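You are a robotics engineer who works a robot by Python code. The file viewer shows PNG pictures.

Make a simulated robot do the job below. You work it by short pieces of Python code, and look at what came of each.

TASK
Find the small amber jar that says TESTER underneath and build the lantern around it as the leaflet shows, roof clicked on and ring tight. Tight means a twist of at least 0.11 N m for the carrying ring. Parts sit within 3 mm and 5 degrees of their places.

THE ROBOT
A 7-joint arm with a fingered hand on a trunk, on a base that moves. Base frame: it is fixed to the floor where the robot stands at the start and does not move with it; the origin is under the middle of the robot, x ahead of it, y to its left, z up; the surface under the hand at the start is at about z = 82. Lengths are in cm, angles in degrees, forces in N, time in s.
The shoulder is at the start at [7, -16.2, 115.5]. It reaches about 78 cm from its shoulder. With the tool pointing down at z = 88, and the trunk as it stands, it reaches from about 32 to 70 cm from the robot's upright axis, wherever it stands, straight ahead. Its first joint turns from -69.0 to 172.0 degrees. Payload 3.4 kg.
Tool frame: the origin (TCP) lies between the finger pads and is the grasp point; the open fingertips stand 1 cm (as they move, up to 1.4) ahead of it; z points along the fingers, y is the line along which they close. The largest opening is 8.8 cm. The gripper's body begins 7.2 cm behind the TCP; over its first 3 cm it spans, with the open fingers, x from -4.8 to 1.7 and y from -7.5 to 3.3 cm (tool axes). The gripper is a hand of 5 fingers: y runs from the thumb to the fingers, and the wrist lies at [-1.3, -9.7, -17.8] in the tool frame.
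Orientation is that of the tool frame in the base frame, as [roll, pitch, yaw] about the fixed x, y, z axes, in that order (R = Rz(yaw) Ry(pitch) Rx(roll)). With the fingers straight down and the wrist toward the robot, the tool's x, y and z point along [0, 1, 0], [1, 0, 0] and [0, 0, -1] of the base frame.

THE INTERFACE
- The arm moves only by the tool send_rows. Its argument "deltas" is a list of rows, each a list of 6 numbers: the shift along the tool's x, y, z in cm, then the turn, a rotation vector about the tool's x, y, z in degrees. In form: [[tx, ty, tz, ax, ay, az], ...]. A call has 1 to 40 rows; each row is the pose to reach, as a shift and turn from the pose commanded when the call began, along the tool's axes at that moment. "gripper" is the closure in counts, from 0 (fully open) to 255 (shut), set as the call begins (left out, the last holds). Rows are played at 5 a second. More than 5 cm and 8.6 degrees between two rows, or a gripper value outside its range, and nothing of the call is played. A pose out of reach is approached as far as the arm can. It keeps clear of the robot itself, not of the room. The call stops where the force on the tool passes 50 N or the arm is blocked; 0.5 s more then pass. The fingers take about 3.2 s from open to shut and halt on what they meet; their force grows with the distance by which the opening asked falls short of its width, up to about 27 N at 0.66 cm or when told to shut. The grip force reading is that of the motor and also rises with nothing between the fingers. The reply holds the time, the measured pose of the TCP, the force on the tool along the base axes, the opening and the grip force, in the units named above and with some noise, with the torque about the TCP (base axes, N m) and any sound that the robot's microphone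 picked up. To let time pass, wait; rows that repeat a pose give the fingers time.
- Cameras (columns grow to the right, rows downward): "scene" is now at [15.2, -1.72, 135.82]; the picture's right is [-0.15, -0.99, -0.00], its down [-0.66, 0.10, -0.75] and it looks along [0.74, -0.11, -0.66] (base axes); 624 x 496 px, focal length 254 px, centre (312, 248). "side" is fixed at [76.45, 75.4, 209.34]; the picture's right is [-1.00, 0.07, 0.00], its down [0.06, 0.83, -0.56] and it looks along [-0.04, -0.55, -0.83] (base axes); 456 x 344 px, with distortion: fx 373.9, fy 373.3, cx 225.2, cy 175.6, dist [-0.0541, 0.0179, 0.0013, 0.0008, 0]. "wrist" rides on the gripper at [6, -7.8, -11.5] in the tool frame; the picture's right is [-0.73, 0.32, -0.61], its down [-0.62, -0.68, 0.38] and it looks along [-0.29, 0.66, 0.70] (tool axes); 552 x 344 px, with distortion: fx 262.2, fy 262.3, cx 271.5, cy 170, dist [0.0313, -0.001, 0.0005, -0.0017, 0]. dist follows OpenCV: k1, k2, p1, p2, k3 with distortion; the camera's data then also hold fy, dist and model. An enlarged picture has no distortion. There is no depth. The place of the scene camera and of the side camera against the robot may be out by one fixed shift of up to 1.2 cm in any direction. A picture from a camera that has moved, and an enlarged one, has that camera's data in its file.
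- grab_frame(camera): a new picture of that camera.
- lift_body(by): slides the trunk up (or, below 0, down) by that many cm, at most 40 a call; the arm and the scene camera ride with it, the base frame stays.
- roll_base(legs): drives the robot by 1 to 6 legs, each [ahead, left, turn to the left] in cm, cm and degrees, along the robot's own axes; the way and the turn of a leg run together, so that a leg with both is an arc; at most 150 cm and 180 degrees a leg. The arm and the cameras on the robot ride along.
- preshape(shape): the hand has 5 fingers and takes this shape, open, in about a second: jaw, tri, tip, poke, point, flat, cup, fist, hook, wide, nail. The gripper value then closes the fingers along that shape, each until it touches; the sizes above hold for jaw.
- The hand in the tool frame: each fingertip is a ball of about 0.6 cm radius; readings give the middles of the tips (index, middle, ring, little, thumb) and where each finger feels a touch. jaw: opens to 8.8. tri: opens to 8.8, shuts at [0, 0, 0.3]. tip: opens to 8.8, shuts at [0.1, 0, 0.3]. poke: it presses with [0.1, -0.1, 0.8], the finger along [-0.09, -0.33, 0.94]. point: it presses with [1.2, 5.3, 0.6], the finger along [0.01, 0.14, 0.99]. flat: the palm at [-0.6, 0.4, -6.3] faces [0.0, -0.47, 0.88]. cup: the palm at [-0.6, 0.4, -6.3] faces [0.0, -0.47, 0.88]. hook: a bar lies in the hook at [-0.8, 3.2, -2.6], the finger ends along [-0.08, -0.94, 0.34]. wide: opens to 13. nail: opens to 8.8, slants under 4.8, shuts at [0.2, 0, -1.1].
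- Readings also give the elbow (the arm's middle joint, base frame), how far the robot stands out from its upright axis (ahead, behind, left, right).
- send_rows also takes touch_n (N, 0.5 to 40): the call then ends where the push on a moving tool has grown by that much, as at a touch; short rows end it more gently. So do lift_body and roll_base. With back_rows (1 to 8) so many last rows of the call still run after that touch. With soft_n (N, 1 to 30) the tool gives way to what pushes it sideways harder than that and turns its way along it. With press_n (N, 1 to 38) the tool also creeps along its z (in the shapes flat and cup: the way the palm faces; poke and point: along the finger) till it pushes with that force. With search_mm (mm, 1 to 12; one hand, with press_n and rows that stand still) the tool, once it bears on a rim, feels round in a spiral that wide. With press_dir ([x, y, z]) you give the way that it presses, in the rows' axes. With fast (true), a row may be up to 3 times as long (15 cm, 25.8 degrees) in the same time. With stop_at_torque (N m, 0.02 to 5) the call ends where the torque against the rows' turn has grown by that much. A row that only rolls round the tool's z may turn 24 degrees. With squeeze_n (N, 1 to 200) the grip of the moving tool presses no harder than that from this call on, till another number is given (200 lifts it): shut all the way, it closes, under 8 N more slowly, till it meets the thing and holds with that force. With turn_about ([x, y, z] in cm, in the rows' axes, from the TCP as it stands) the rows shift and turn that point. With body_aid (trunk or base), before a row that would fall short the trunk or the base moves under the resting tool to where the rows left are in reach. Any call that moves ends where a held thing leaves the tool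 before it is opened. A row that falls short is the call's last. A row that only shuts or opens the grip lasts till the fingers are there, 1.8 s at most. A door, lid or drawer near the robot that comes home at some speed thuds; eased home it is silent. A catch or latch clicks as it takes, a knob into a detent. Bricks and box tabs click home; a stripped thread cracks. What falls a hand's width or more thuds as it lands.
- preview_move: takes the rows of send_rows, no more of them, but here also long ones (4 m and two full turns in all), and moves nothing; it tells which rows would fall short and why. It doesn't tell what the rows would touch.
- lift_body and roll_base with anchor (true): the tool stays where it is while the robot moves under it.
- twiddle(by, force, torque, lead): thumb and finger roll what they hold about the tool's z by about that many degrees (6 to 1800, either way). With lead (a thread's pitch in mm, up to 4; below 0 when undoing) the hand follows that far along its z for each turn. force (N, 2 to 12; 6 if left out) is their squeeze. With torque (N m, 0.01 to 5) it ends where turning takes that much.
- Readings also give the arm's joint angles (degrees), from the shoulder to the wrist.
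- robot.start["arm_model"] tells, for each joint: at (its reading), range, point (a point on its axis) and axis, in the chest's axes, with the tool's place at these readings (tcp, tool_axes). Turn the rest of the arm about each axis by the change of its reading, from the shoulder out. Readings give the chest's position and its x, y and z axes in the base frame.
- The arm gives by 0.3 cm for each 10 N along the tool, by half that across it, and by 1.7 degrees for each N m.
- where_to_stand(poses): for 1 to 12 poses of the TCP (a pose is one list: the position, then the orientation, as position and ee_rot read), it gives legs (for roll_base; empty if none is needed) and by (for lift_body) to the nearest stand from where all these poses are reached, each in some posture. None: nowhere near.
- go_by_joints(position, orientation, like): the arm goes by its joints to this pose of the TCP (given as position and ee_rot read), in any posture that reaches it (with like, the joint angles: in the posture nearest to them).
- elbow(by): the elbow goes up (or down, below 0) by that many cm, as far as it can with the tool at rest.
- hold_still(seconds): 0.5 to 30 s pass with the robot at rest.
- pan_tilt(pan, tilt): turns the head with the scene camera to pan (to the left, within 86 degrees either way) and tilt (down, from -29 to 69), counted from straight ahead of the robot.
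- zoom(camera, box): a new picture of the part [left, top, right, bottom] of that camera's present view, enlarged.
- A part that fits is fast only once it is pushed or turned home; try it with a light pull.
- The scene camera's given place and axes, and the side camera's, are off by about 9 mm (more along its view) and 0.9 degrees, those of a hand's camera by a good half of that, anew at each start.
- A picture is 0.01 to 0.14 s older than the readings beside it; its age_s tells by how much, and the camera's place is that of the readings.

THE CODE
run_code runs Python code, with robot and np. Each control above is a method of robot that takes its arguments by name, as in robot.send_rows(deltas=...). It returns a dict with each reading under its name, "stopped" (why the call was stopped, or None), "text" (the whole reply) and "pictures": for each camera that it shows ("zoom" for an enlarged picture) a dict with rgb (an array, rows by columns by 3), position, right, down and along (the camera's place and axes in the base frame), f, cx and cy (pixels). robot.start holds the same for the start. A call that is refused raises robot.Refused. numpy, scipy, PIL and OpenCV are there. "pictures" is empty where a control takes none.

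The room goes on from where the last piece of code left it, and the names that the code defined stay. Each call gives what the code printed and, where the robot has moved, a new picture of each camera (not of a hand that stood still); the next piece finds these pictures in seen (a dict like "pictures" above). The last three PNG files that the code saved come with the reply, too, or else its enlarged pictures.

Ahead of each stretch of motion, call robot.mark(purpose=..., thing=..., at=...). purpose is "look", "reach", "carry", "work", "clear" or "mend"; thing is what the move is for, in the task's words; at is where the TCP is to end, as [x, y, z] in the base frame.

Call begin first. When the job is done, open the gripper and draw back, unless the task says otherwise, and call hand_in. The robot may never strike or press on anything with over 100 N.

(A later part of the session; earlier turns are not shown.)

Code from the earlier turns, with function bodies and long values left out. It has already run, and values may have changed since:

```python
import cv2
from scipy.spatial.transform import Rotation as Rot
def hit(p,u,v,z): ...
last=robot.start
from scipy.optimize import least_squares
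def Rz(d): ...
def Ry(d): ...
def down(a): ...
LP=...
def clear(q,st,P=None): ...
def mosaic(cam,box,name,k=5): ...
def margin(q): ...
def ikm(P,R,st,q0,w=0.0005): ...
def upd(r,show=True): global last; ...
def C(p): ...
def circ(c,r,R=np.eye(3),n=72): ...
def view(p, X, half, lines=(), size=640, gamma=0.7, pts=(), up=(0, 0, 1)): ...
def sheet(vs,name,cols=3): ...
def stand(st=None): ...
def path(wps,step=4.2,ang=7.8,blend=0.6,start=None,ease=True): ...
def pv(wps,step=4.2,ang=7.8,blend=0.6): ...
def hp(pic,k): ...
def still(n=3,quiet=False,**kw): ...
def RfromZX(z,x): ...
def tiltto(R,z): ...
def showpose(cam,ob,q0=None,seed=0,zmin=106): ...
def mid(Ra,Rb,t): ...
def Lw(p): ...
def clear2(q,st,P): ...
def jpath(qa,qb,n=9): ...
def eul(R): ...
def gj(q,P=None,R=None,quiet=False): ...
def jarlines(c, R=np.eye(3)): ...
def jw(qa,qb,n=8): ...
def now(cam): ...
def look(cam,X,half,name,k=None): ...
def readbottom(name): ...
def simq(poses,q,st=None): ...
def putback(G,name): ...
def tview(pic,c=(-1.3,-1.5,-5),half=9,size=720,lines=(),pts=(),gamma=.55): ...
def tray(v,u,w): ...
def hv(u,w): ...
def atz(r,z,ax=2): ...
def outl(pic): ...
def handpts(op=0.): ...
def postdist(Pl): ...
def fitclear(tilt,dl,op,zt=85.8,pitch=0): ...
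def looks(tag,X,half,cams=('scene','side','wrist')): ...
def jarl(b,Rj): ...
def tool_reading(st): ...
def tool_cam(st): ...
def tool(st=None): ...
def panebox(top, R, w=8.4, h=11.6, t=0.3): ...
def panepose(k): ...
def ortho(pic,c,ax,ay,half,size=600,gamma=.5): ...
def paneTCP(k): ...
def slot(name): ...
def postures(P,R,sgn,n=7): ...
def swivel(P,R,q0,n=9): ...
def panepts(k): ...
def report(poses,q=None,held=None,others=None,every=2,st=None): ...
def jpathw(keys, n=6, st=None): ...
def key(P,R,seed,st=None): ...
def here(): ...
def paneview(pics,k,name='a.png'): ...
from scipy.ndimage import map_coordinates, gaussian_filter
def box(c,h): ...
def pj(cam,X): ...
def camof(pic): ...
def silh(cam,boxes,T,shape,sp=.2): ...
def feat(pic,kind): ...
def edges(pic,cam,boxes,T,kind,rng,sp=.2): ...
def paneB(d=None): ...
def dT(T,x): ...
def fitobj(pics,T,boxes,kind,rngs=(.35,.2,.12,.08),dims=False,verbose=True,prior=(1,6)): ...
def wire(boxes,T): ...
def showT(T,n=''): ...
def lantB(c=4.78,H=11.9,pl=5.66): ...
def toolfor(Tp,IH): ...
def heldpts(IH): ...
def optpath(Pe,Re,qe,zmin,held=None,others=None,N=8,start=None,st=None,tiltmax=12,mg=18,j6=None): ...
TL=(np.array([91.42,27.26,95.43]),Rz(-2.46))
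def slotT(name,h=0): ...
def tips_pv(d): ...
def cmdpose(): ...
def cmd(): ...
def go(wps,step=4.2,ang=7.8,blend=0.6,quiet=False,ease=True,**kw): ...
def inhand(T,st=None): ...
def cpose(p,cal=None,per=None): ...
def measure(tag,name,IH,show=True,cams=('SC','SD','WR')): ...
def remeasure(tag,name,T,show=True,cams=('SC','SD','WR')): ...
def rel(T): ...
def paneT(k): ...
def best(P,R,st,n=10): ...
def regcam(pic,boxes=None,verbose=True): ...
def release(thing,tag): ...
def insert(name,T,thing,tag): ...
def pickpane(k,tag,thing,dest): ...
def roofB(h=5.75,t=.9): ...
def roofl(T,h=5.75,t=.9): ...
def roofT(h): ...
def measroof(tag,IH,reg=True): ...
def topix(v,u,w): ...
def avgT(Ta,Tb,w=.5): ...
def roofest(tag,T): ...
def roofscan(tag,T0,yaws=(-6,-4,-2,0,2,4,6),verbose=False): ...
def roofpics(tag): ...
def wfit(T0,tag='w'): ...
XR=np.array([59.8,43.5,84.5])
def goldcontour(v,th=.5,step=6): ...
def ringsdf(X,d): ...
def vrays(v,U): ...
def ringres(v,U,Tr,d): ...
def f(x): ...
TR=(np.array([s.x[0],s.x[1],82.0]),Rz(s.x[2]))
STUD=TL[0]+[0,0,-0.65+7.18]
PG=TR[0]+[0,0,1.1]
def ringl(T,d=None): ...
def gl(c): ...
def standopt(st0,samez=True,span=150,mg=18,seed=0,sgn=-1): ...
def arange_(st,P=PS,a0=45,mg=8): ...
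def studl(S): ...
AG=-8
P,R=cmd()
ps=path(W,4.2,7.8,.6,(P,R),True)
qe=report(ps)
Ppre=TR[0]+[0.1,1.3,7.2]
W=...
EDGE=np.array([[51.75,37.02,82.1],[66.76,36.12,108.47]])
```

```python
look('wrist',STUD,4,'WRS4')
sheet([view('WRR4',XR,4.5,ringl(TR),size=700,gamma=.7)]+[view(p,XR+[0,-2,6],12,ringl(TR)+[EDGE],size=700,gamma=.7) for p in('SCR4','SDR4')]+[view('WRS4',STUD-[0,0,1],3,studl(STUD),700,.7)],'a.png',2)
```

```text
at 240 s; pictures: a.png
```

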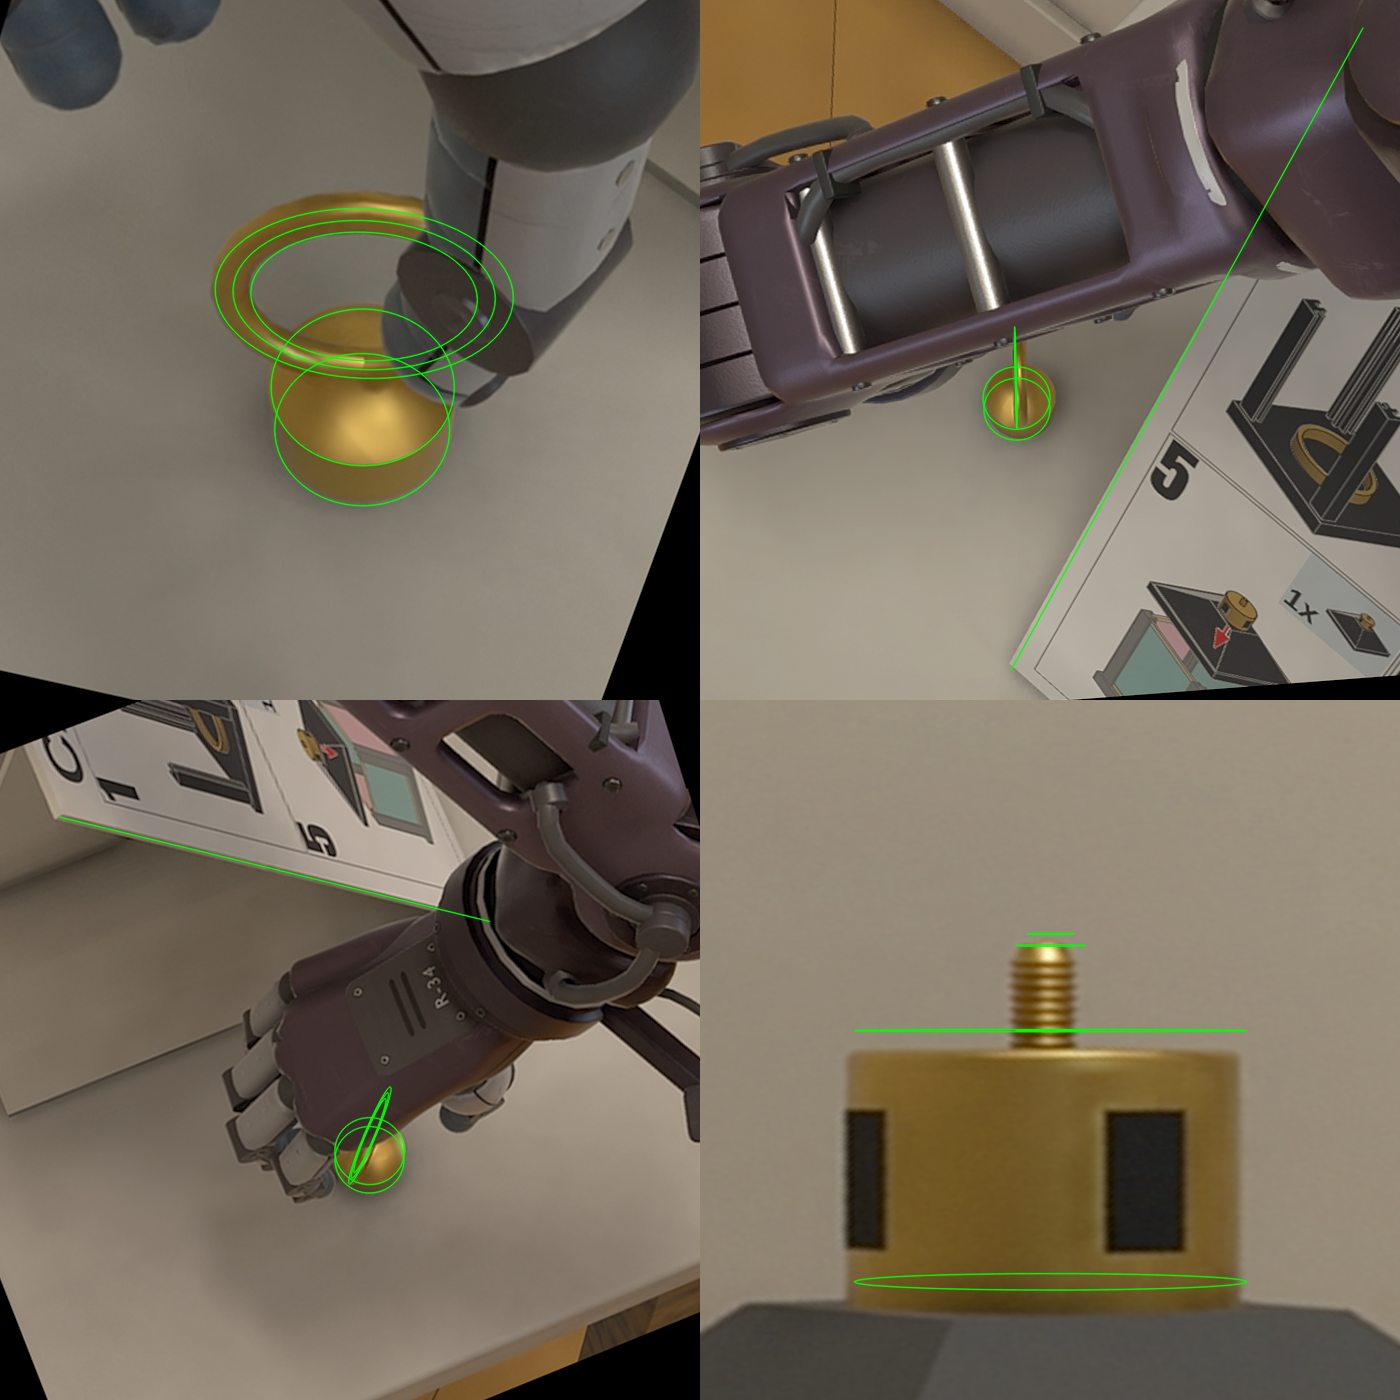

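```python
Rg=down(AG); NUT=np.array([-0.2,0.08,0])
Pg=TR[0]+[0.03,-.03,0]-Rg@NUT
r=go([(Pg+[0,0.3,3.8],Rg),(Pg+[0,0,1.5],Rg)],step=0.5,touch_n=3)
look('wrist',XR,5,'WRR5')
P,R=tool(); tips=P+np.array(last['fingertips'])@R.T
sheet([view('WRR5',XR,4.5,ringl(TR),size=900,gamma=.7,pts=tips)],'a.png',1)
```

```text
t: 243.3
position: [59.83, 43.31, 83.54]
ee_rot: [-179.8, 0.0, 81.9]
ft_force: [0.4, 0.0, -0.3]
ft_torque: [0.02, 0.0, -0.01]
opening: 4.04
finger_force: 0.1
fingertips: [[0.5, 2.75, 0.41], [-0.93, 2.77, 0.35], [-2.3, 2.85, 0.03], [-3.58, 2.9, -1.1], [0.03, -2.75, 0.18]]
joint angles: [49.6, 1.2, -120.4, 47.2, 40.1, -69.0, 142.6]
elbow: [55.32, 26.62, 120.63]
joints allow a turn about the tool's z of: [20.0, -100.0]
robot x, y, heading: [24.88, 13.02, 50.3]
chest position: [25.1, 13.18, 142.19]
stopped: None | leaflet clearance [11.1  7.5  0.4 12.   4.4]
at 243 s; pictures: scene, wrist, side, a.png
```

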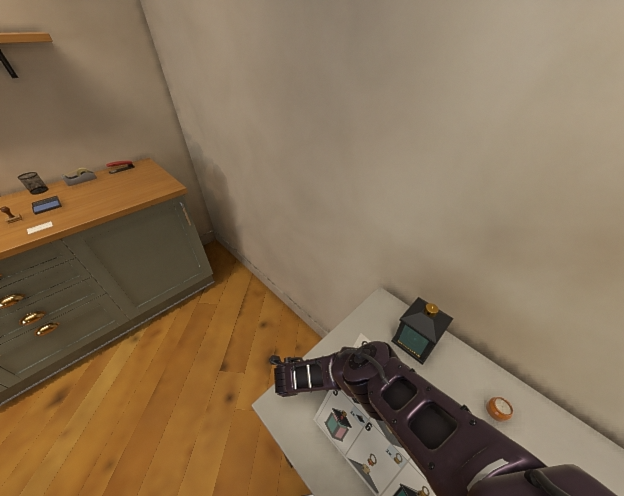

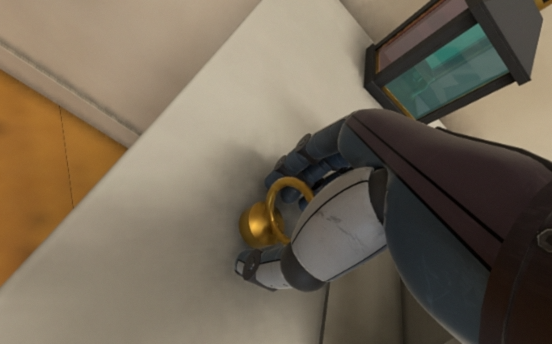

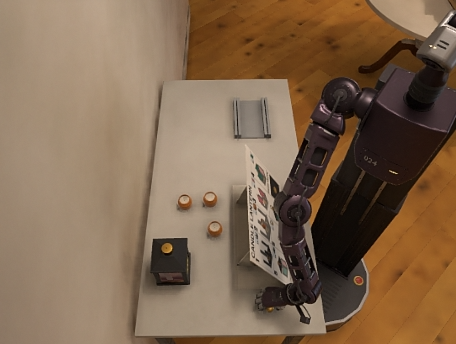

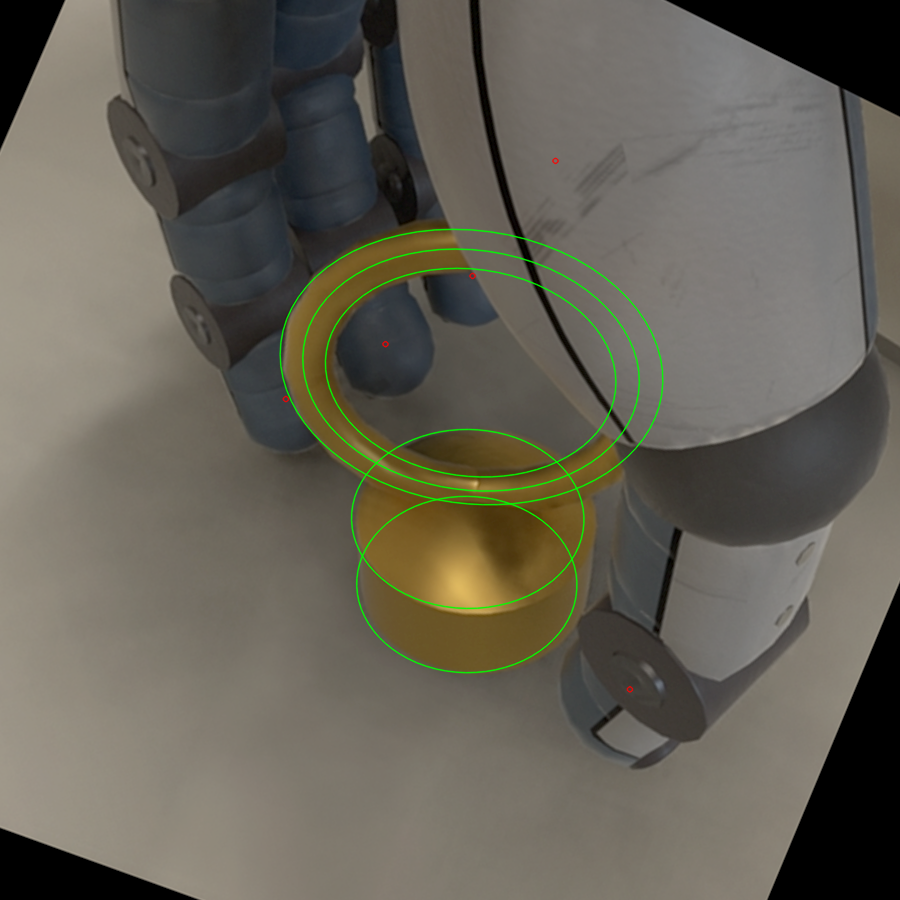

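```python
Pg2=Pg+Rg@[-.06,-.04,0]+[0,0,1.04]
r=go([(Pg2,Rg)],step=0.16,touch_n=2.5,ease=False)
if r['stopped'] is None:
    r=still(6,gripper=255)
look('wrist',XR,5,'WRR6')
P,R=tool(); tips=P+np.array(last['fingertips'])@R.T
sheet([view('WRR6',XR,4.5,ringl(TR),size=900,gamma=.7,pts=tips)],'a.png',1)
```

```text
t: 244.2
position: [59.85, 43.31, 83.08]
ee_rot: [-179.8, 0.0, 81.9]
ft_force: [-0.2, 0.0, 0.5]
ft_torque: [0.01, 0.03, -0.04]
opening: 4.04
finger_force: 0.2
fingertips: [[0.5, 2.75, 0.41], [-0.93, 2.77, 0.35], [-2.3, 2.85, 0.03], [-3.58, 2.9, -1.1], [0.03, -2.75, 0.18]]
joint angles: [48.9, 0.6, -120.3, 45.2, 40.0, -68.0, 142.0]
elbow: [54.68, 26.84, 120.71]
joints allow a turn about the tool's z of: [20.0, -110.0]
robot x, y, heading: [24.88, 13.02, 50.3]
chest position: [25.1, 13.18, 142.19]
stopped: None | leaflet clearance [11.2  7.3  0.5 11.9  4.5]
t: 247.0
position: [59.85, 43.31, 83.18]
ee_rot: [-179.8, 0.0, 81.9]
ft_force: [-0.2, 0.4, -0.1]
mean force: [-0.17, 0.0, 0.2]
ft_torque: [0.02, -0.01, 0.03]
opening: 1.51
finger_force: 20.4
fingertips: [[0.5, 1.15, 0.24], [-0.9, 1.74, 0.37], [-2.31, 0.79, 0.02], [-3.58, 0.93, -1.06], [-0.37, -1.52, 0.19]]
touch: [[0.37, 0.97, 0.3], [-0.88, 1.39, 0.42], -, -, [-0.43, -1.23, 0.14]]
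joint angles: [48.8, 0.4, -120.3, 45.0, 40.0, -68.0, 142.0]
elbow: [54.68, 26.84, 120.71]
joints allow a turn about the tool's z of: [20.0, -110.0]
robot x, y, heading: [24.88, 13.02, 50.3]
chest position: [25.09, 13.17, 142.19]
stopped: None | leaflet clearance [11.2  7.4  0.5 12.   4.5]
at 247 s; pictures: scene, wrist, side, a.png
```

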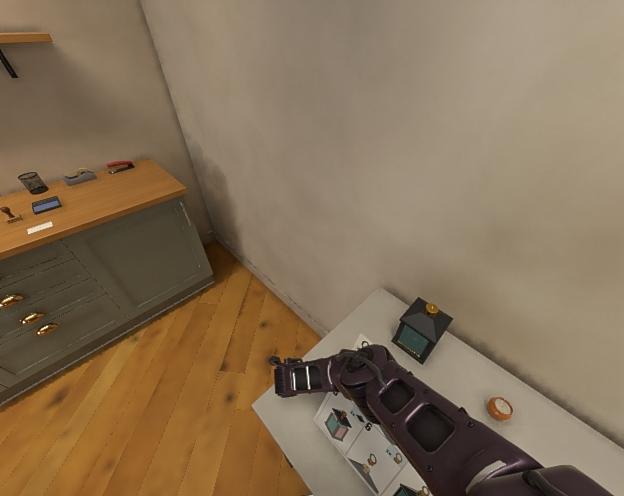

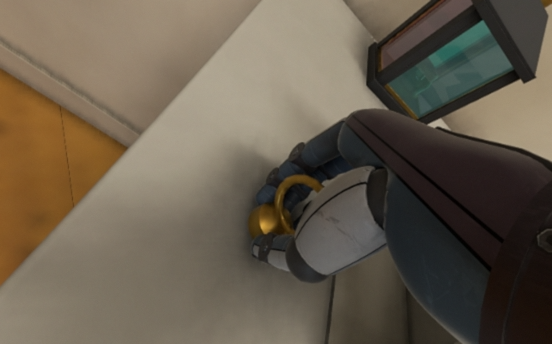

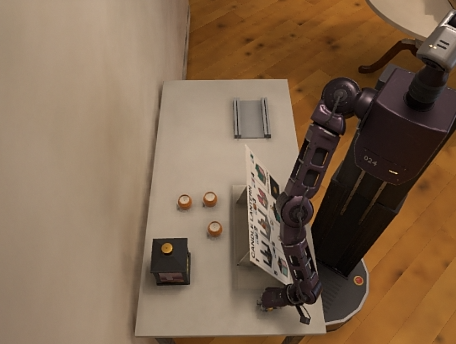

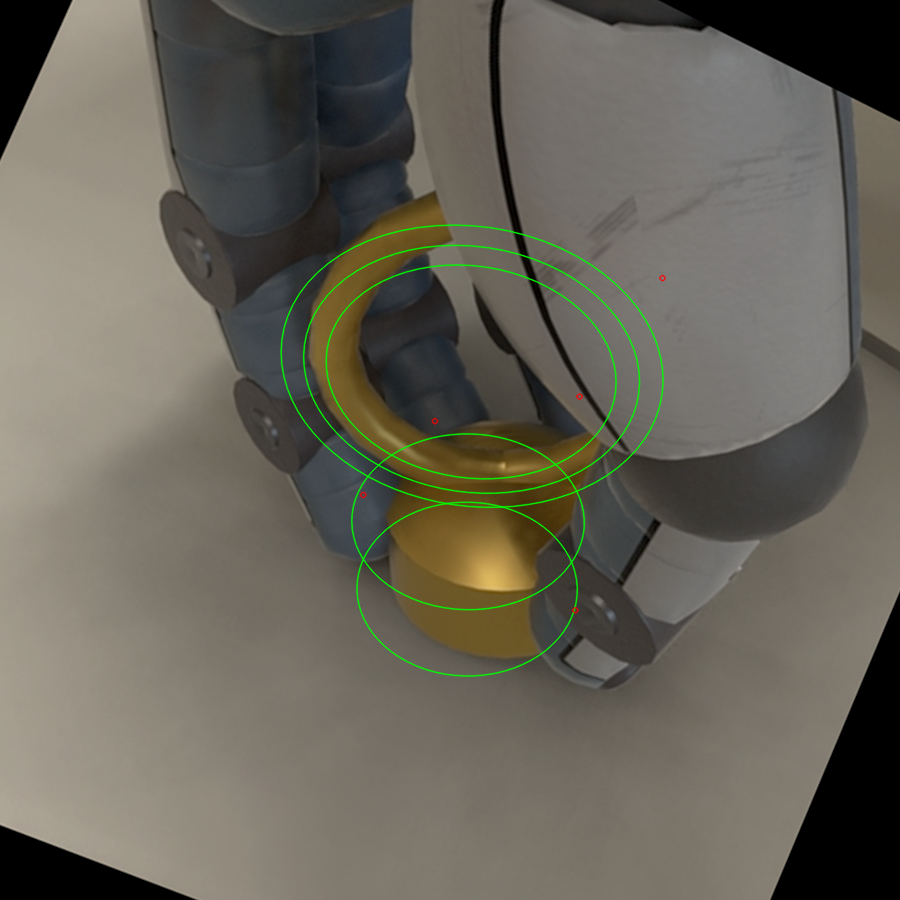

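```python
STUD=np.array([91.42,27.26,101.9])
robot.mark(purpose='carry',thing='carrying ring',at=(STUD+[0,0,1.0]).round(1).tolist())
P,R=cmd()
r=go([(P+[0,0,1.2],R),(P+[0.2,.7,3.5],down(AG+2))],step=1.0)
def ringpic(tag):
    mosaic('wrist',[220,150,340,275],'WR'+tag,6)
ringpic('R7')
P,R=tool(); IHG=(np.array([-.6,.09,1.15]),down(AG).T@Rz(39.4+12))
Tg=(P+R@IHG[0],R@IHG[1])
sheet([view('WRR7',Tg[0]+[0,0,2.2],3.5,ringl(Tg),size=900,gamma=.7)],'a.png',1)
```

```text
t: 248.6
position: [59.99, 44.03, 86.63]
ee_rot: [-179.8, -0.1, 83.7]
ft_force: [0.7, 0.0, -1.0]
ft_torque: [-0.02, -0.02, 0.01]
opening: 0.17
finger_force: 0.1
fingertips: [[0.5, 0.42, 0.19], [-1.03, 0.34, 0.2], [-2.28, 0.2, -0.11], [-3.65, 0.53, -1.0], [-0.13, 0.61, -0.47]]
joint angles: [54.3, 5.1, -119.2, 58.5, 39.3, -74.1, 143.2]
elbow: [57.74, 26.86, 123.14]
joints allow a turn about the tool's z of: [40.0, -160.0]
robot x, y, heading: [24.88, 13.02, 50.3]
chest position: [25.1, 13.18, 142.19]
stopped in row 6: the held thing left the tool; the commanded pose is now the measured one
stopped: stopped in row 6: the held thing left the tool; the commanded pose is now the measured one | leaflet clearance [11.   8.5  1.1 13.3  5.1]
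at 250 s; pictures: scene, wrist, side, a.png
```

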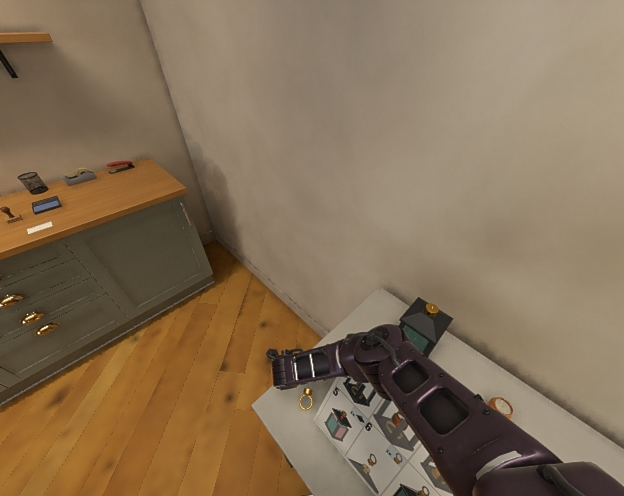

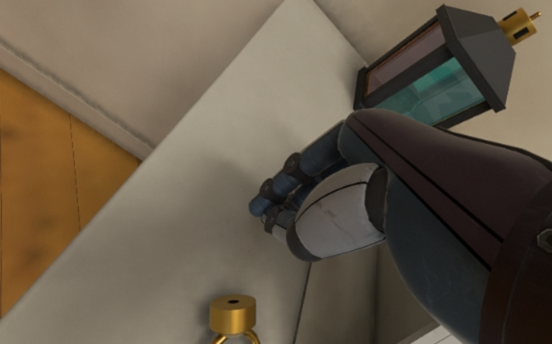

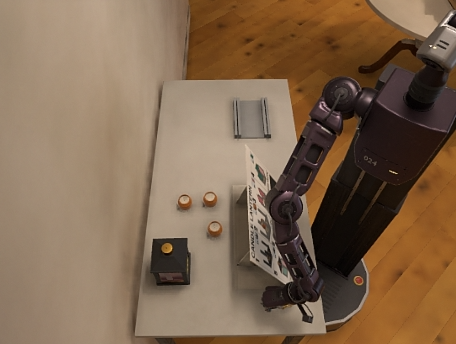

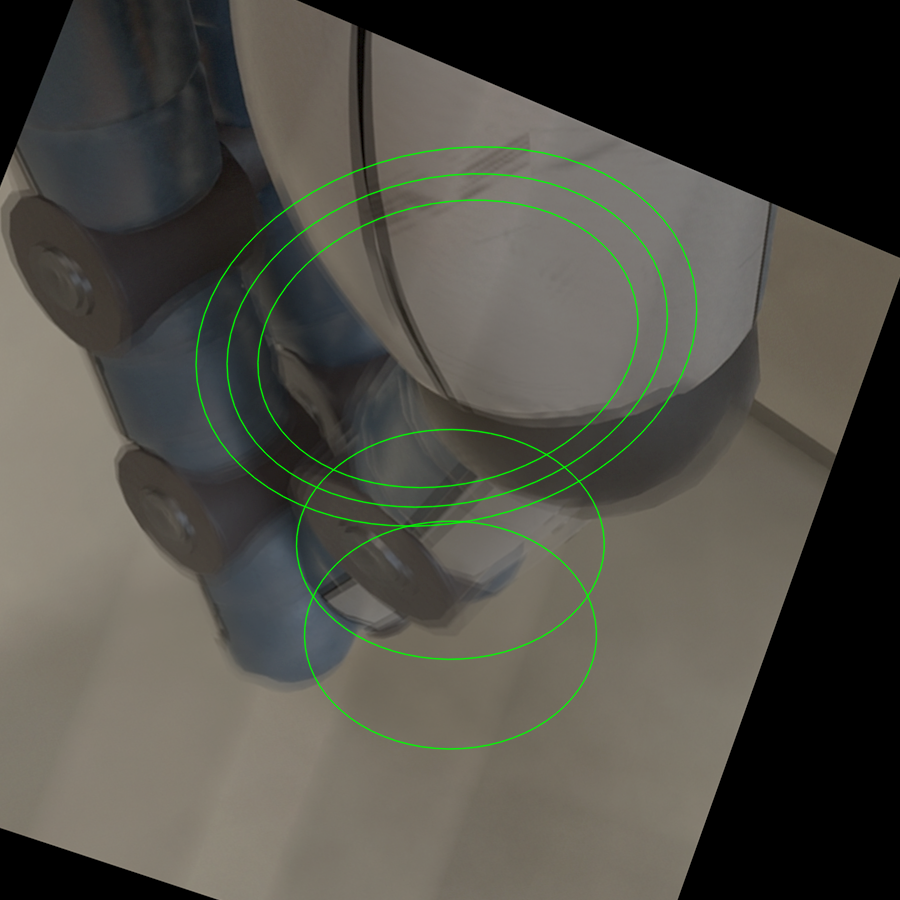

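```python
XL=hit(C(now('scene')),306,399,83); print(XL)
looks('R8',XL,6,('scene','side','wrist'))
vs=[view(p,XL,4.5,size=700,gamma=.7) for p in('SCR8','SDR8','WRR8')]
sheet(vs,'a.png',3)
r=robot.grab_frame(camera='scene'); print(r['text'])
```

```text
[54.03 41.84 83.  ]
taken
at 251 s; pictures: none, as the robot has not moved
```

View /tmp/a.png

```text
The path /tmp/a.png does not exist. Please provide a valid path.
```

```python
looks('R9',XL,6,('scene','side','wrist'))
vs=[view(p,XL,4.5,size=700,gamma=.7) for p in('SCR9','SDR9','WRR9','SCR8')]
sheet(vs,'a.png',2)
```

```text
at 251 s; pictures: a.png
```

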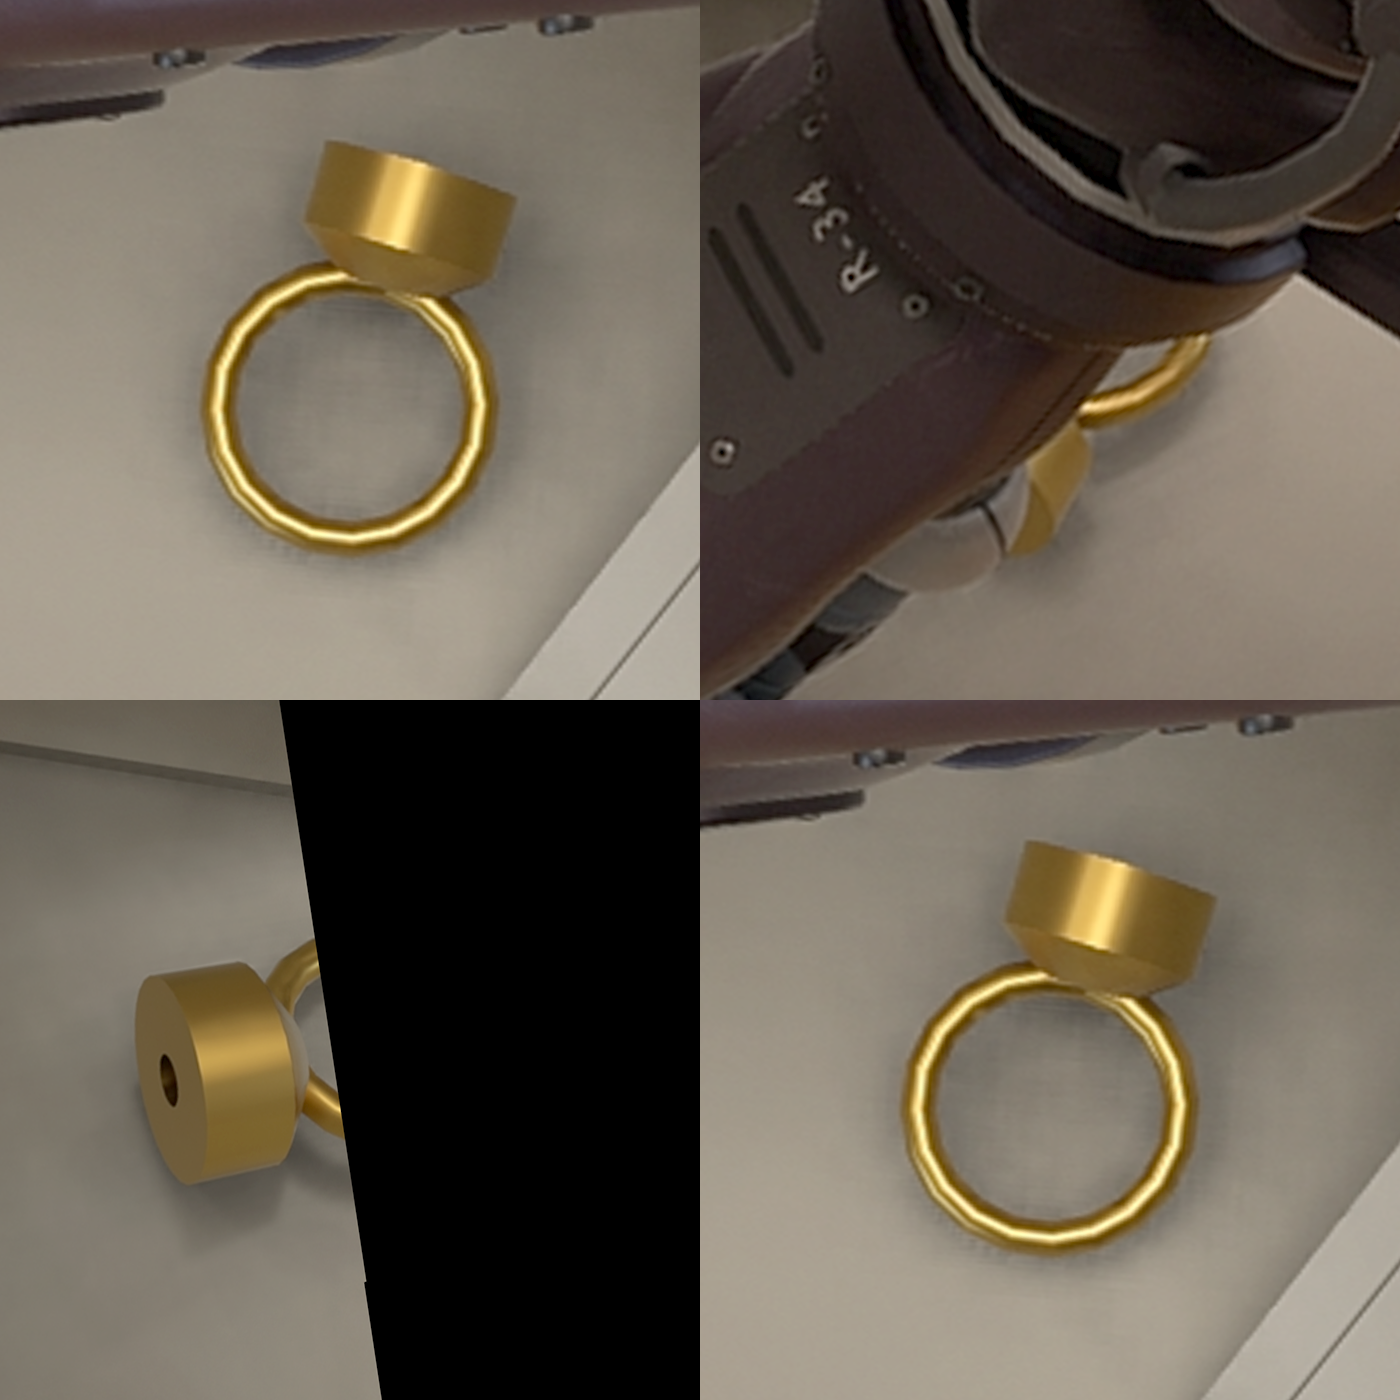

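```python
def ringsdf(X,d):
    rc,hc,hz,Rm,rm=d
    rr=np.hypot(X[...,0],X[...,1]); z=X[...,2]; a=rr-rc; b=np.abs(z-hc/2)-hc/2
    s1=np.minimum(np.maximum(a,b),0)+np.hypot(np.maximum(a,0),np.maximum(b,0))
    s3=np.maximum(np.maximum(a*.53+(z-hc)*.848,z-hc-.5),np.maximum(hc-.3-z,a+.01))
    s2=np.hypot(np.hypot(X[...,0],z-hz)-Rm,X[...,1])-rm
    return np.minimum(np.minimum(s1,s3),s2)
def goldcontours(v,th=.5,step=6,minlen=150):
    I=gaussian_filter((255*(v['rgb']/255.)**(1/.7)).astype(np.float32),(1,1,0)); G=(I[...,1]-I[...,2])/(I.sum(2)+15)*4
    m=(G>th).astype(np.uint8); m=cv2.morphologyEx(m,cv2.MORPH_CLOSE,np.ones((7,7),np.uint8))
    cs,_=cv2.findContours(m,cv2.RETR_LIST,cv2.CHAIN_APPROX_NONE); c=np.vstack([c[::step,0] for c in cs if len(c)>minlen])
    bad=cv2.dilate((v['rgb'].sum(2)==0).astype(np.uint8),np.ones((15,15),np.uint8))
    return c[bad[c[:,1],c[:,0]]==0].astype(float)
vv=[vs[0],vs[2]]; Us=[goldcontours(v) for v in vv]
def lieT(x): return (x[:3],Rz(x[3])@Ry(-90-x[4])@Rz(90+x[5]))
def f(x):
    Tr=lieT(x); d=x[6:11]; u=Tr[1][:,2]
    z1=Tr[0][2]+u[2]*d[1]-d[0]*np.sqrt(1-u[2]**2); z2=ringl(Tr,d)[2][:,2].min()-d[4]
    return np.concatenate([ringres(vv[0],Us[0]+x[11:13]*78,Tr,d),ringres(vv[1],Us[1],Tr,d),x[11:]*.1,[.1*(z1-82),.3*(z1-z2)]])
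s=least_squares(f,np.r_[56.3,42.5,83.6,28,15,0,1.3,1.1,3.2,1.64,.25,0,0],loss='soft_l1',f_scale=.02)
print(s.x.round(3).tolist(),np.median(np.abs(s.fun)),s.fun[-2:]*[10,3.3])
RINGD=s.x[6:11].copy(); TLY=lieT(s.x)
sheet([view(p,XL,4.5,ringl(TLY),size=600,gamma=.7) for p in('SCR9','SDR9','WRR9')],'a.png',3)
def pickR(Tr,gam,psi):
    u=Tr[1][:,2]; y=np.cross(u,[0,0,1.]); y/=np.linalg.norm(y)   # tool y: left of the nut's heading
    y=Rot.from_rotvec(u*np.radians(psi)).as_matrix()@y
    n=np.cross(y,u); n*=np.sign(n[2])
    z=-(np.cos(np.radians(gam))*u+np.sin(np.radians(gam))*n)
    return np.c_[np.cross(y,z),y,z]
for gam,psi in[(45,13),(50,8),(55,0)]:
    Rp=pickR(TLY,gam,psi); Pp=TLY[0]+TLY[1]@[0,0,.55]-Rp@[.1,0,.3]
    print(gam,psi,Rp[:,0],Rp[:,1],'cam',Pp+Rp@[6.3,-8.6,-12.3],'wrist',Pp+Rp@[-1.3,-9.7,-17.8],best(Pp,Rp,stand(),8))
```

```text
[56.122, 42.927, 83.62, 29.212, 15.081, -5.506, 1.251, 1.106, 3.189, 1.683, 0.216, -0.137, 0.009] 0.005996646569922062 [0.12 0.01]
45 13 [-0.36 -0.38 -0.85] [-0.42  0.88 -0.22] cam [46.61 29.17 86.14] wrist [45.26 29.58 95.48] [(28, [23, 17, -93, 64, 129, 50, -144], np.float64(-0.9)), (34, [5, 11, -55, 64, -70, -31, 20], np.float64(-0.9))]
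50 8 [-0.46 -0.36 -0.81] [-0.45  0.88 -0.13] cam [47.06 29.   86.71] wrist [46.82 29.07 96.15] [(32, [28, 19, -100, 67, 132, 48, -134], np.float64(-0.6)), (37, [5, 14, -55, 67, -65, -26, 22], np.float64(-0.6))]
55 0 [-0.56 -0.31 -0.77] [-0.49  0.87  0.  ] cam [47.95 28.5  86.81] wrist [49.06 27.87 96.17] [(43, [24, 23, -91, 68, 121, 38, -125], np.float64(-0.7)), (44, [13, 21, -70, 68, -67, -27, 45], np.float64(-0.7))]
at 251 s; pictures: a.png
```

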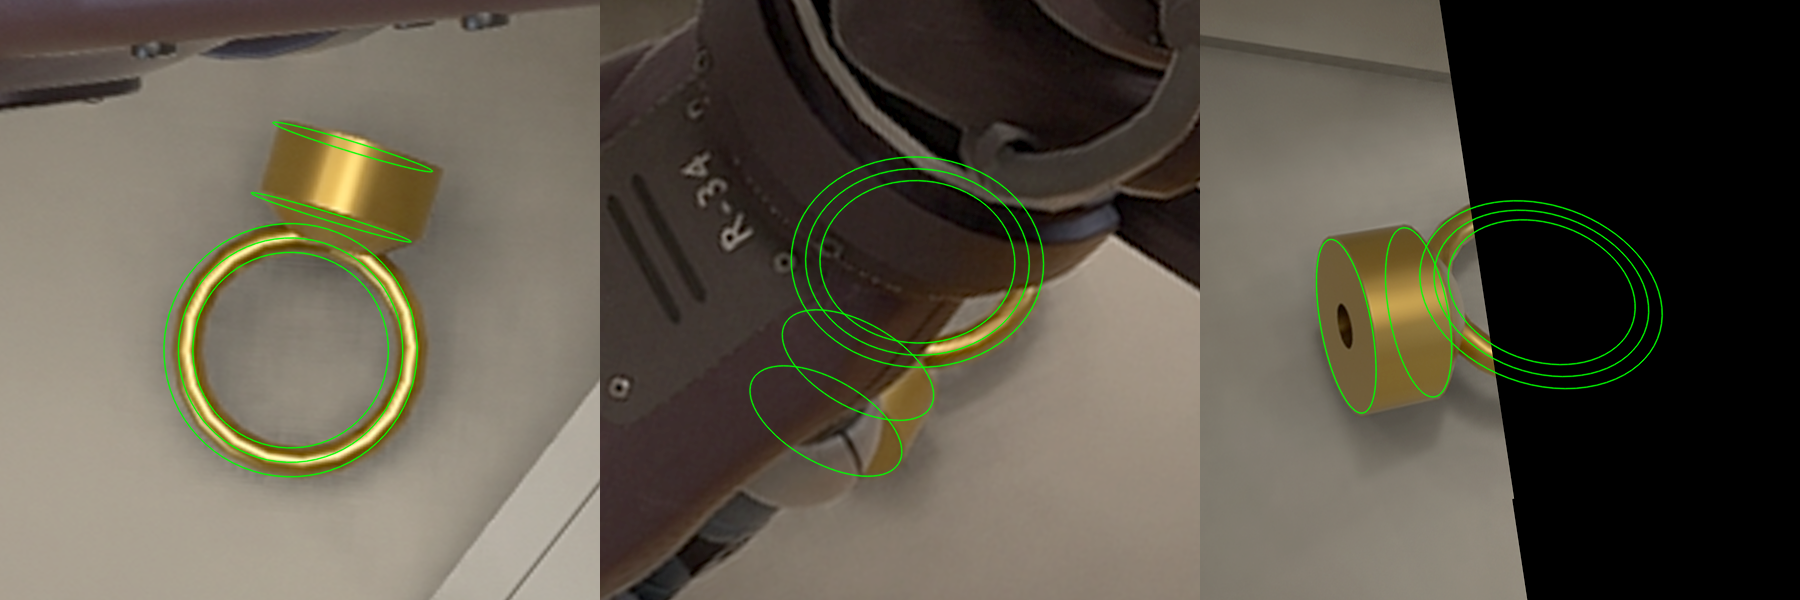

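```python
Rp=pickR(TLY,45,12); Pp=TLY[0]+TLY[1]@[0,0,.55]-Rp@[.1,0,.3]
P,R=cmd()
# rough hand model (tool frame): x,y,z,r
HM=np.array([[0.3,2.75,.35,.65],[0.5,3.6,-1.2,.8],[0.7,4,-3,.9],[0.9,2.8,-5.5,1.2],[0,-2.75,.2,.7],[0,-3.2,-1.3,.85],[0.1,-3.5,-3.2,1.2],[.3,-3.1,-5.5,1.6],[.2,-2.8,-8,1.7],
 [-1,2.8,.3,.65],[-2.3,2.85,0,.65],[-3.6,2.9,-1.1,.65],[-3.9,3.3,-3.5,.9],[-3.7,1.8,-6.5,1.2],[-3.4,-1,-9,1.5],[-3.2,-3,-10.5,1.7],[-1.3,-5.5,-12.5,4],[-1.3,-9.7,-17.8,4.5],[6.3,-8.6,-12.3,2.6],[3.5,-8,-13.5,1.2]])
EL=EDGE[0]+np.linspace(0,1,120)[:,None]*(EDGE[1]-EDGE[0]); LPF=np.vstack([EL+np.array([-.063,-1,0])*k for k in np.r_[0:6:.5,6:43:1.5]])
def hclear(P,R,M=None):
    M=HM if M is None else M; X=P+M[:,:3]@R.T
    d=np.linalg.norm(X[:,None]-LPF[None],axis=2).min(1)-M[:,3]; h=X[:,2]-M[:,3]-82
    return 'leaf %.1f(%d) table %.1f(%d)'%(d.min(),d.argmin(),h.min(),h.argmin())
def rep2(ps,q=None,every=2,M=None,st=None):
    q=np.array(last['joint angles']) if q is None else q; st=stand() if st is None else st
    for i,(P,R) in enumerate(ps):
        q,e=ikm(P,R,st,q,0.003)
        if i%every==0 or i==len(ps)-1: print(i,P.round(1),q.round().astype(int),'e%.1f m%d'%(e,margin(q)),'arm',clear(q,st,LP)[:2].round(1),hclear(P,R,M))
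    return q
Pi=Pp+[-3.5,1.5,5]
W=[(np.array([57.5,46,90.]),mid(R,Rp,.18)),(np.array([53,46,91.]),mid(R,Rp,.6)),(Pi,Rp)]
ps=path(W,4.2,7.8,.6,(P,R),True); qe=rep2(ps)
rep2(path([(Pp+[-1,0.2,2],Rp),(Pp,Rp)],1,5,.5,ps[-1],False),qe); pv(W+[(Pp,Rp)])
```

```text
0 [59.5 44.4 87. ] [  56    3 -124   59   42  -74  143] e0.0 m7 arm [11.9  9.3] leaf 3.4(14) table 4.0(4)
2 [58.1 45.5 89.1] [  60   -1 -130   63   41  -79  138] e0.0 m2 arm [13.6 12.1] leaf 5.1(13) table 5.9(4)
4 [56.8 46.  90.1] [  62   -6 -139   65   42  -80  133] e0.0 m1 arm [15.6 14.2] leaf 6.9(12) table 6.7(4)
6 [55.6 46.  90.4] [  63  -10 -146   66   40  -80  127] e0.5 m1 arm [16.7 15.3] leaf 7.1(4) table 6.9(4)
8 [54.5 46.  90.7] [  61  -10 -146   66   32  -80  115] e1.8 m1 arm [16.3 15.4] leaf 6.9(4) table 7.2(4)
10 [53.3 46.  90.9] [  59  -10 -146   66   24  -80  104] e2.6 m1 arm [15.8 15.4] leaf 6.8(4) table 7.5(4)
12 [52.8 45.6 90.5] [  57   -8 -146   68   14  -80   94] e2.6 m1 arm [14.6 14.7] leaf 6.3(4) table 7.4(4)
14 [52.5 45.1 89.9] [  55   -5 -146   72    3  -80   83] e2.0 m1 arm [13.2 13.3] leaf 5.6(4) table 6.9(0)
16 [52.2 44.6 89.3] [  40   11 -118   78  -26  -76   51] e0.0 m4 arm [7.2 8.2] leaf 5.0(4) table 6.0(0)
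18 [52.  44.2 88.8] [  38   15 -115   79  -32  -69   39] e0.0 m11 arm [6.3 7.3] leaf 4.6(5) table 5.2(0)
19 [51.9 44.1 88.7] [  36   16 -112   79  -34  -67   36] e0.0 m14 arm [6. 7.] leaf 4.5(5) table 5.1(0)
0 [52.5 43.8 88. ] [  34   17 -110   78  -36  -65   36] e0.0 m16 arm [5.8 6.8] leaf 3.8(5) table 4.4(0)
2 [53.6 43.3 86.7] [  31   18 -106   74  -40  -61   37] e0.0 m20 arm [5.7 6.7] leaf 2.4(6) table 3.1(0)
4 [54.6 42.8 85.3] [  30   17 -105   70  -43  -57   39] e0.0 m23 arm [5.8 6.7] leaf 1.0(6) table 1.7(0)
6 [55.4 42.6 83.7] [  29   16 -105   64  -45  -55   44] e0.0 m26 arm [6.2 6.7] leaf 0.5(6) table 0.1(0)
21 rows: would fall short: row 8, 9, 10, 11, 12, 13, 14, 15, 16, 17, 18, 19 (row 8: joint 3, 6 at its end (1 is at the shoulder); short by 0.7 cm and 8.0 degrees; another posture of the arm reaches the last pose; with body_aid the robot looks for a place from which the rows are in reach)
fingertips at the last pose, as now bent (base frame): [[55.3, 42.8, 82.8], [55.9, 43.1, 84.3], [56.2, 43.8, 85.6], [55.8, 44.0, 87.1], [55.2, 42.7, 83.7]]
at 251 s; pictures: scene, wrist, side
```

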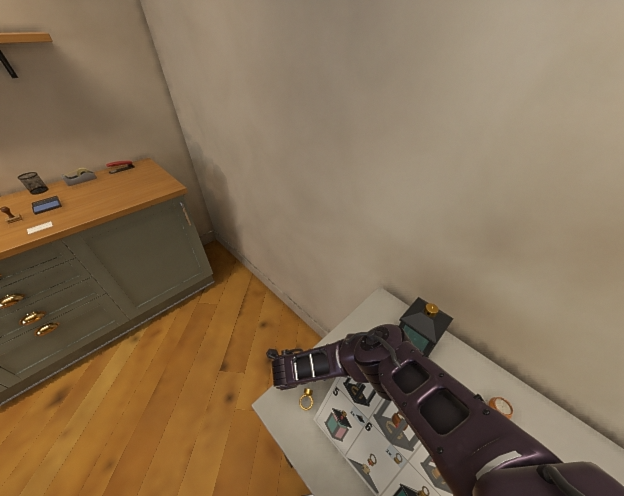

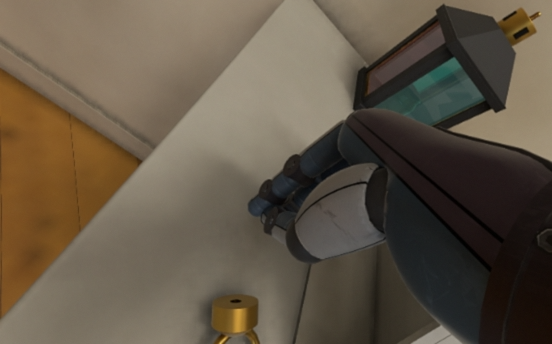

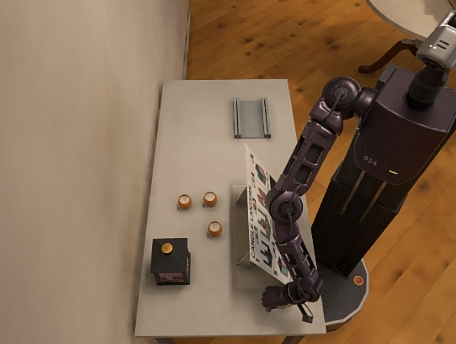

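```python
W=[(np.array([56.5,47,88.5]),down(25)),(np.array([51.5,47.5,89.]),down(75)),(np.array([51,45.5,89.]),mid(down(110),Rp,.45)),(Pi,Rp)]
ps=path(W,4.2,7.8,.6,(P,R),True); qe=rep2(ps)
qp=rep2(path([(Pp+[-1,0.2,2],Rp),(Pp,Rp)],1,5,.5,ps[-1],False),qe); pv(W+[(Pp,Rp)])
print('set-down poses')
for xy in[(50,44),(53,44.5),(56,44.5)]:
    for a in(0,20,40,60,80):
        for be in(20,):
            Rs=down(a)@Ry(be); Ps=np.array([*xy,83.4])
            q,e=ikm(Ps,Rs,stand(),np.array([45,10,-115,55,20,-50,110.]))
            print(xy,a,be,Rs[2,0].round(2),'e%.1f m%d'%(e,margin(q)),q.round(),hclear(Ps,Rs,HM[[0,1,2,3,4,5,6,7,8,12,13,14,15,16,17,18]]))
```

```text
0 [59.4 44.5 86.7] [  56    4 -124   60   40  -72  144] e0.0 m9 arm [11.6  8.9] leaf 3.2(14) table 3.7(0)
2 [57.8 45.9 87.7] [  59    5 -128   67   35  -69  139] e0.0 m12 arm [12.3  9.8] leaf 4.7(14) table 4.7(0)
4 [56.2 47.  88.5] [  60    7 -128   73   26  -65  132] e0.0 m15 arm [12.3  9.9] leaf 6.1(14) table 5.5(0)
6 [54.6 47.2 88.7] [  60   10 -127   78   17  -60  123] e0.0 m20 arm [11.7  9.2] leaf 6.9(14) table 5.7(0)
8 [53.1 47.3 88.8] [  59   13 -125   81   10  -53  113] e0.0 m21 arm [11.3  8.4] leaf 7.2(16) table 5.8(0)
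10 [51.7 47.4 89. ] [  59   15 -125   82    5  -45  103] e0.0 m21 arm [11.3  7.9] leaf 7.3(16) table 6.0(0)
12 [51.4 46.9 89. ] [  59   15 -126   84    2  -45   91] e0.0 m21 arm [11.2  8. ] leaf 7.5(5) table 6.0(0)
14 [51.2 46.3 89. ] [  58   16 -126   85   -2  -46   78] e0.0 m20 arm [10.9  8. ] leaf 6.8(5) table 5.9(0)
16 [51.1 45.6 89. ] [  57   16 -126   87   -5  -47   65] e0.0 m20 arm [10.4  8. ] leaf 6.2(5) table 5.7(0)
18 [51.3 45.  88.9] [  52   15 -125   87  -13  -57   55] e0.0 m21 arm [8.8 8.1] leaf 5.6(5) table 5.5(0)
20 [51.8 44.4 88.8] [  45   14 -123   83  -23  -67   46] e0.0 m13 arm [7.2 7.8] leaf 4.9(5) table 5.2(0)
22 [51.9 44.1 88.7] [  39   14 -118   79  -31  -69   40] e0.0 m11 arm [6.4 7.4] leaf 4.5(5) table 5.1(0)
0 [52.5 43.8 88. ] [  37   16 -115   78  -34  -67   39] e0.0 m14 arm [6.1 7.1] leaf 3.8(5) table 4.4(0)
2 [53.6 43.3 86.7] [  34   17 -110   74  -38  -62   39] e0.0 m18 arm [5.8 6.7] leaf 2.4(6) table 3.1(0)
4 [54.6 42.8 85.3] [  31   17 -108   70  -41  -59   41] e0.0 m22 arm [5.8 6.8] leaf 1.0(6) table 1.7(0)
6 [55.4 42.6 83.7] [  30   16 -108   64  -44  -56   45] e0.0 m25 arm [6.2 6.7] leaf 0.5(6) table 0.1(0)
25 rows: every row is in reach
fingertips at the last pose, as now bent (base frame): [[55.3, 42.8, 82.8], [55.9, 43.1, 84.3], [56.2, 43.8, 85.6], [55.8, 44.0, 87.1], [55.2, 42.7, 83.7]]
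set-down poses
(50, 44) 0 20 0.34 e0.0 m18 [  5.  -1. -47.  65. -42. -63. 122.] leaf 1.3(9) table 0.5(4)
(50, 44) 20 20 0.34 e0.0 m21 [ 20.  14. -79.  72. -22. -60. 128.] leaf 1.6(10) table 0.5(4)
(50, 44) 40 20 0.34 e0.0 m32 [  37.   19. -107.   74.  -16.  -48.  136.] leaf 1.9(11) table 0.5(4)
(50, 44) 60 20 0.34 e0.0 m44 [  37.   23. -103.   72.  -18.  -29.  119.] leaf 1.5(12) table 0.5(4)
(50, 44) 80 20 0.34 e0.0 m43 [  40.   23. -104.   65.   -5.   -9.   95.] leaf 0.0(13) table 0.5(4)
(53, 44.5) 0 20 0.34 e0.0 m16 [ 12.   5. -57.  64. -32. -65. 127.] leaf 0.8(10) table 0.5(4)
(53, 44.5) 20 20 0.34 e0.0 m22 [ 30.  16. -93.  70. -14. -59. 137.] leaf 1.1(11) table 0.5(4)
(53, 44.5) 40 20 0.34 e0.0 m37 [  37.   21. -104.   71.  -15.  -43.  133.] leaf 0.7(12) table 0.5(4)
(53, 44.5) 60 20 0.34 e0.0 m46 [ 37.  24. -99.  68. -15. -23. 115.] leaf -0.6(13) table 0.5(4)
(53, 44.5) 80 20 0.34 e0.0 m39 [  42.   23. -105.   60.   -1.   -3.   92.] leaf -2.0(13) table 0.5(4)
(56, 44.5) 0 20 0.34 e0.0 m19 [ 14.   7. -56.  63. -29. -62. 126.] leaf 0.6(11) table 0.5(4)
(56, 44.5) 20 20 0.34 e0.0 m25 [  37.   18. -103.   68.   -8.  -56.  144.] leaf 0.1(11) table 0.5(4)
(56, 44.5) 40 20 0.34 e0.0 m40 [  38.   23. -102.   69.  -15.  -38.  132.] leaf -0.9(13) table 0.5(4)
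(56, 44.5) 60 20 0.34 e0.0 m44 [ 37.  25. -96.  64. -12. -18. 110.] leaf -3.1(13) table 0.5(4)
(56, 44.5) 80 20 0.34 e0.0 m34 [  44.   23. -107.   55.    3.    3.   91.] leaf -4.2(14) table 0.5(4)
at 251 s; pictures: scene, wrist, side
```

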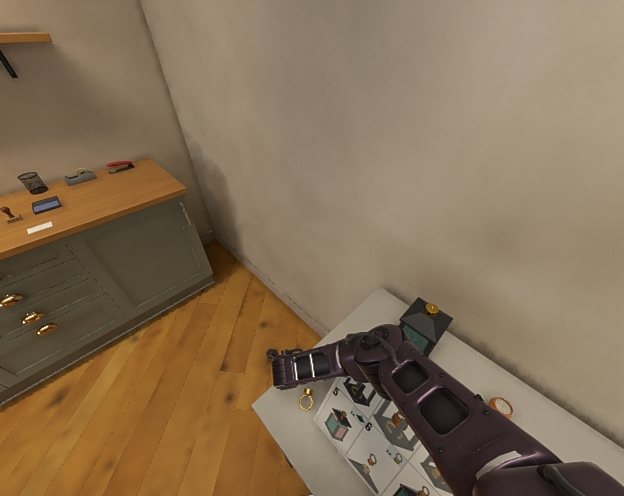

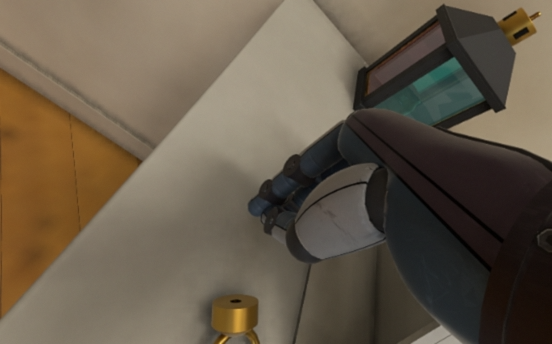

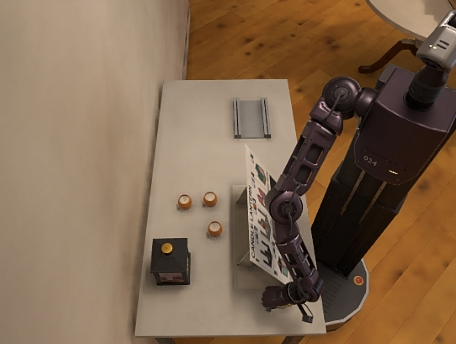

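```python
robot.mark(purpose='mend',thing='carrying ring',at=Pp.round(1).tolist())
r=upd(robot.preshape(shape='tip'),False); print(r['fingertips'],r['opening'],r['stopped'])
r=go(W,gripper=140)
P,R=tool(); Xc=P+R@[-1,0,-3]
looks('R10',Xc,9,('scene','side')); mosaic('wrist',[130,110,400,344],'WRR10',3)
tips=P+np.array(last['fingertips'])@R.T
sheet([view(p,Xc+[1,0,-2],9,ringl(TLY)+[EDGE],size=800,gamma=.7,pts=tips) for p in('SCR10','SDR10','WRR10')],'a.png',2)
```

```text
[[0.38, 4.91, 0.18], [-0.7, -0.52, -3.67], [-1.97, -0.68, -4.51], [-2.99, -0.72, -5.02], [-0.22, -4.92, 0.09]] 7.37 None
t: 257.0
position: [51.92, 44.1, 88.66]
ee_rot: [-157.7, 58.3, -134.6]
ft_force: [-0.6, -0.4, 0.0]
ft_torque: [0.04, 0.03, 0.0]
opening: 3.87
finger_force: 0.0
fingertips: [[-0.02, 2.55, 0.31], [-0.66, -0.33, -3.93], [-2.08, -0.62, -4.63], [-3.1, -0.66, -5.24], [0.02, -2.63, 0.19]]
joint angles: [40.2, 13.8, -119.1, 79.6, -30.0, -69.6, 40.4]
elbow: [57.78, 19.3, 118.09]
joints allow a turn about the tool's z of: [60.0, -110.0]
robot x, y, heading: [24.88, 13.02, 50.3]
chest position: [25.24, 13.13, 142.13]
stopped: None | leaflet clearance [6.5 7.4 6.7 9.  1.1]
at 257 s; pictures: scene, wrist, side, a.png
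```

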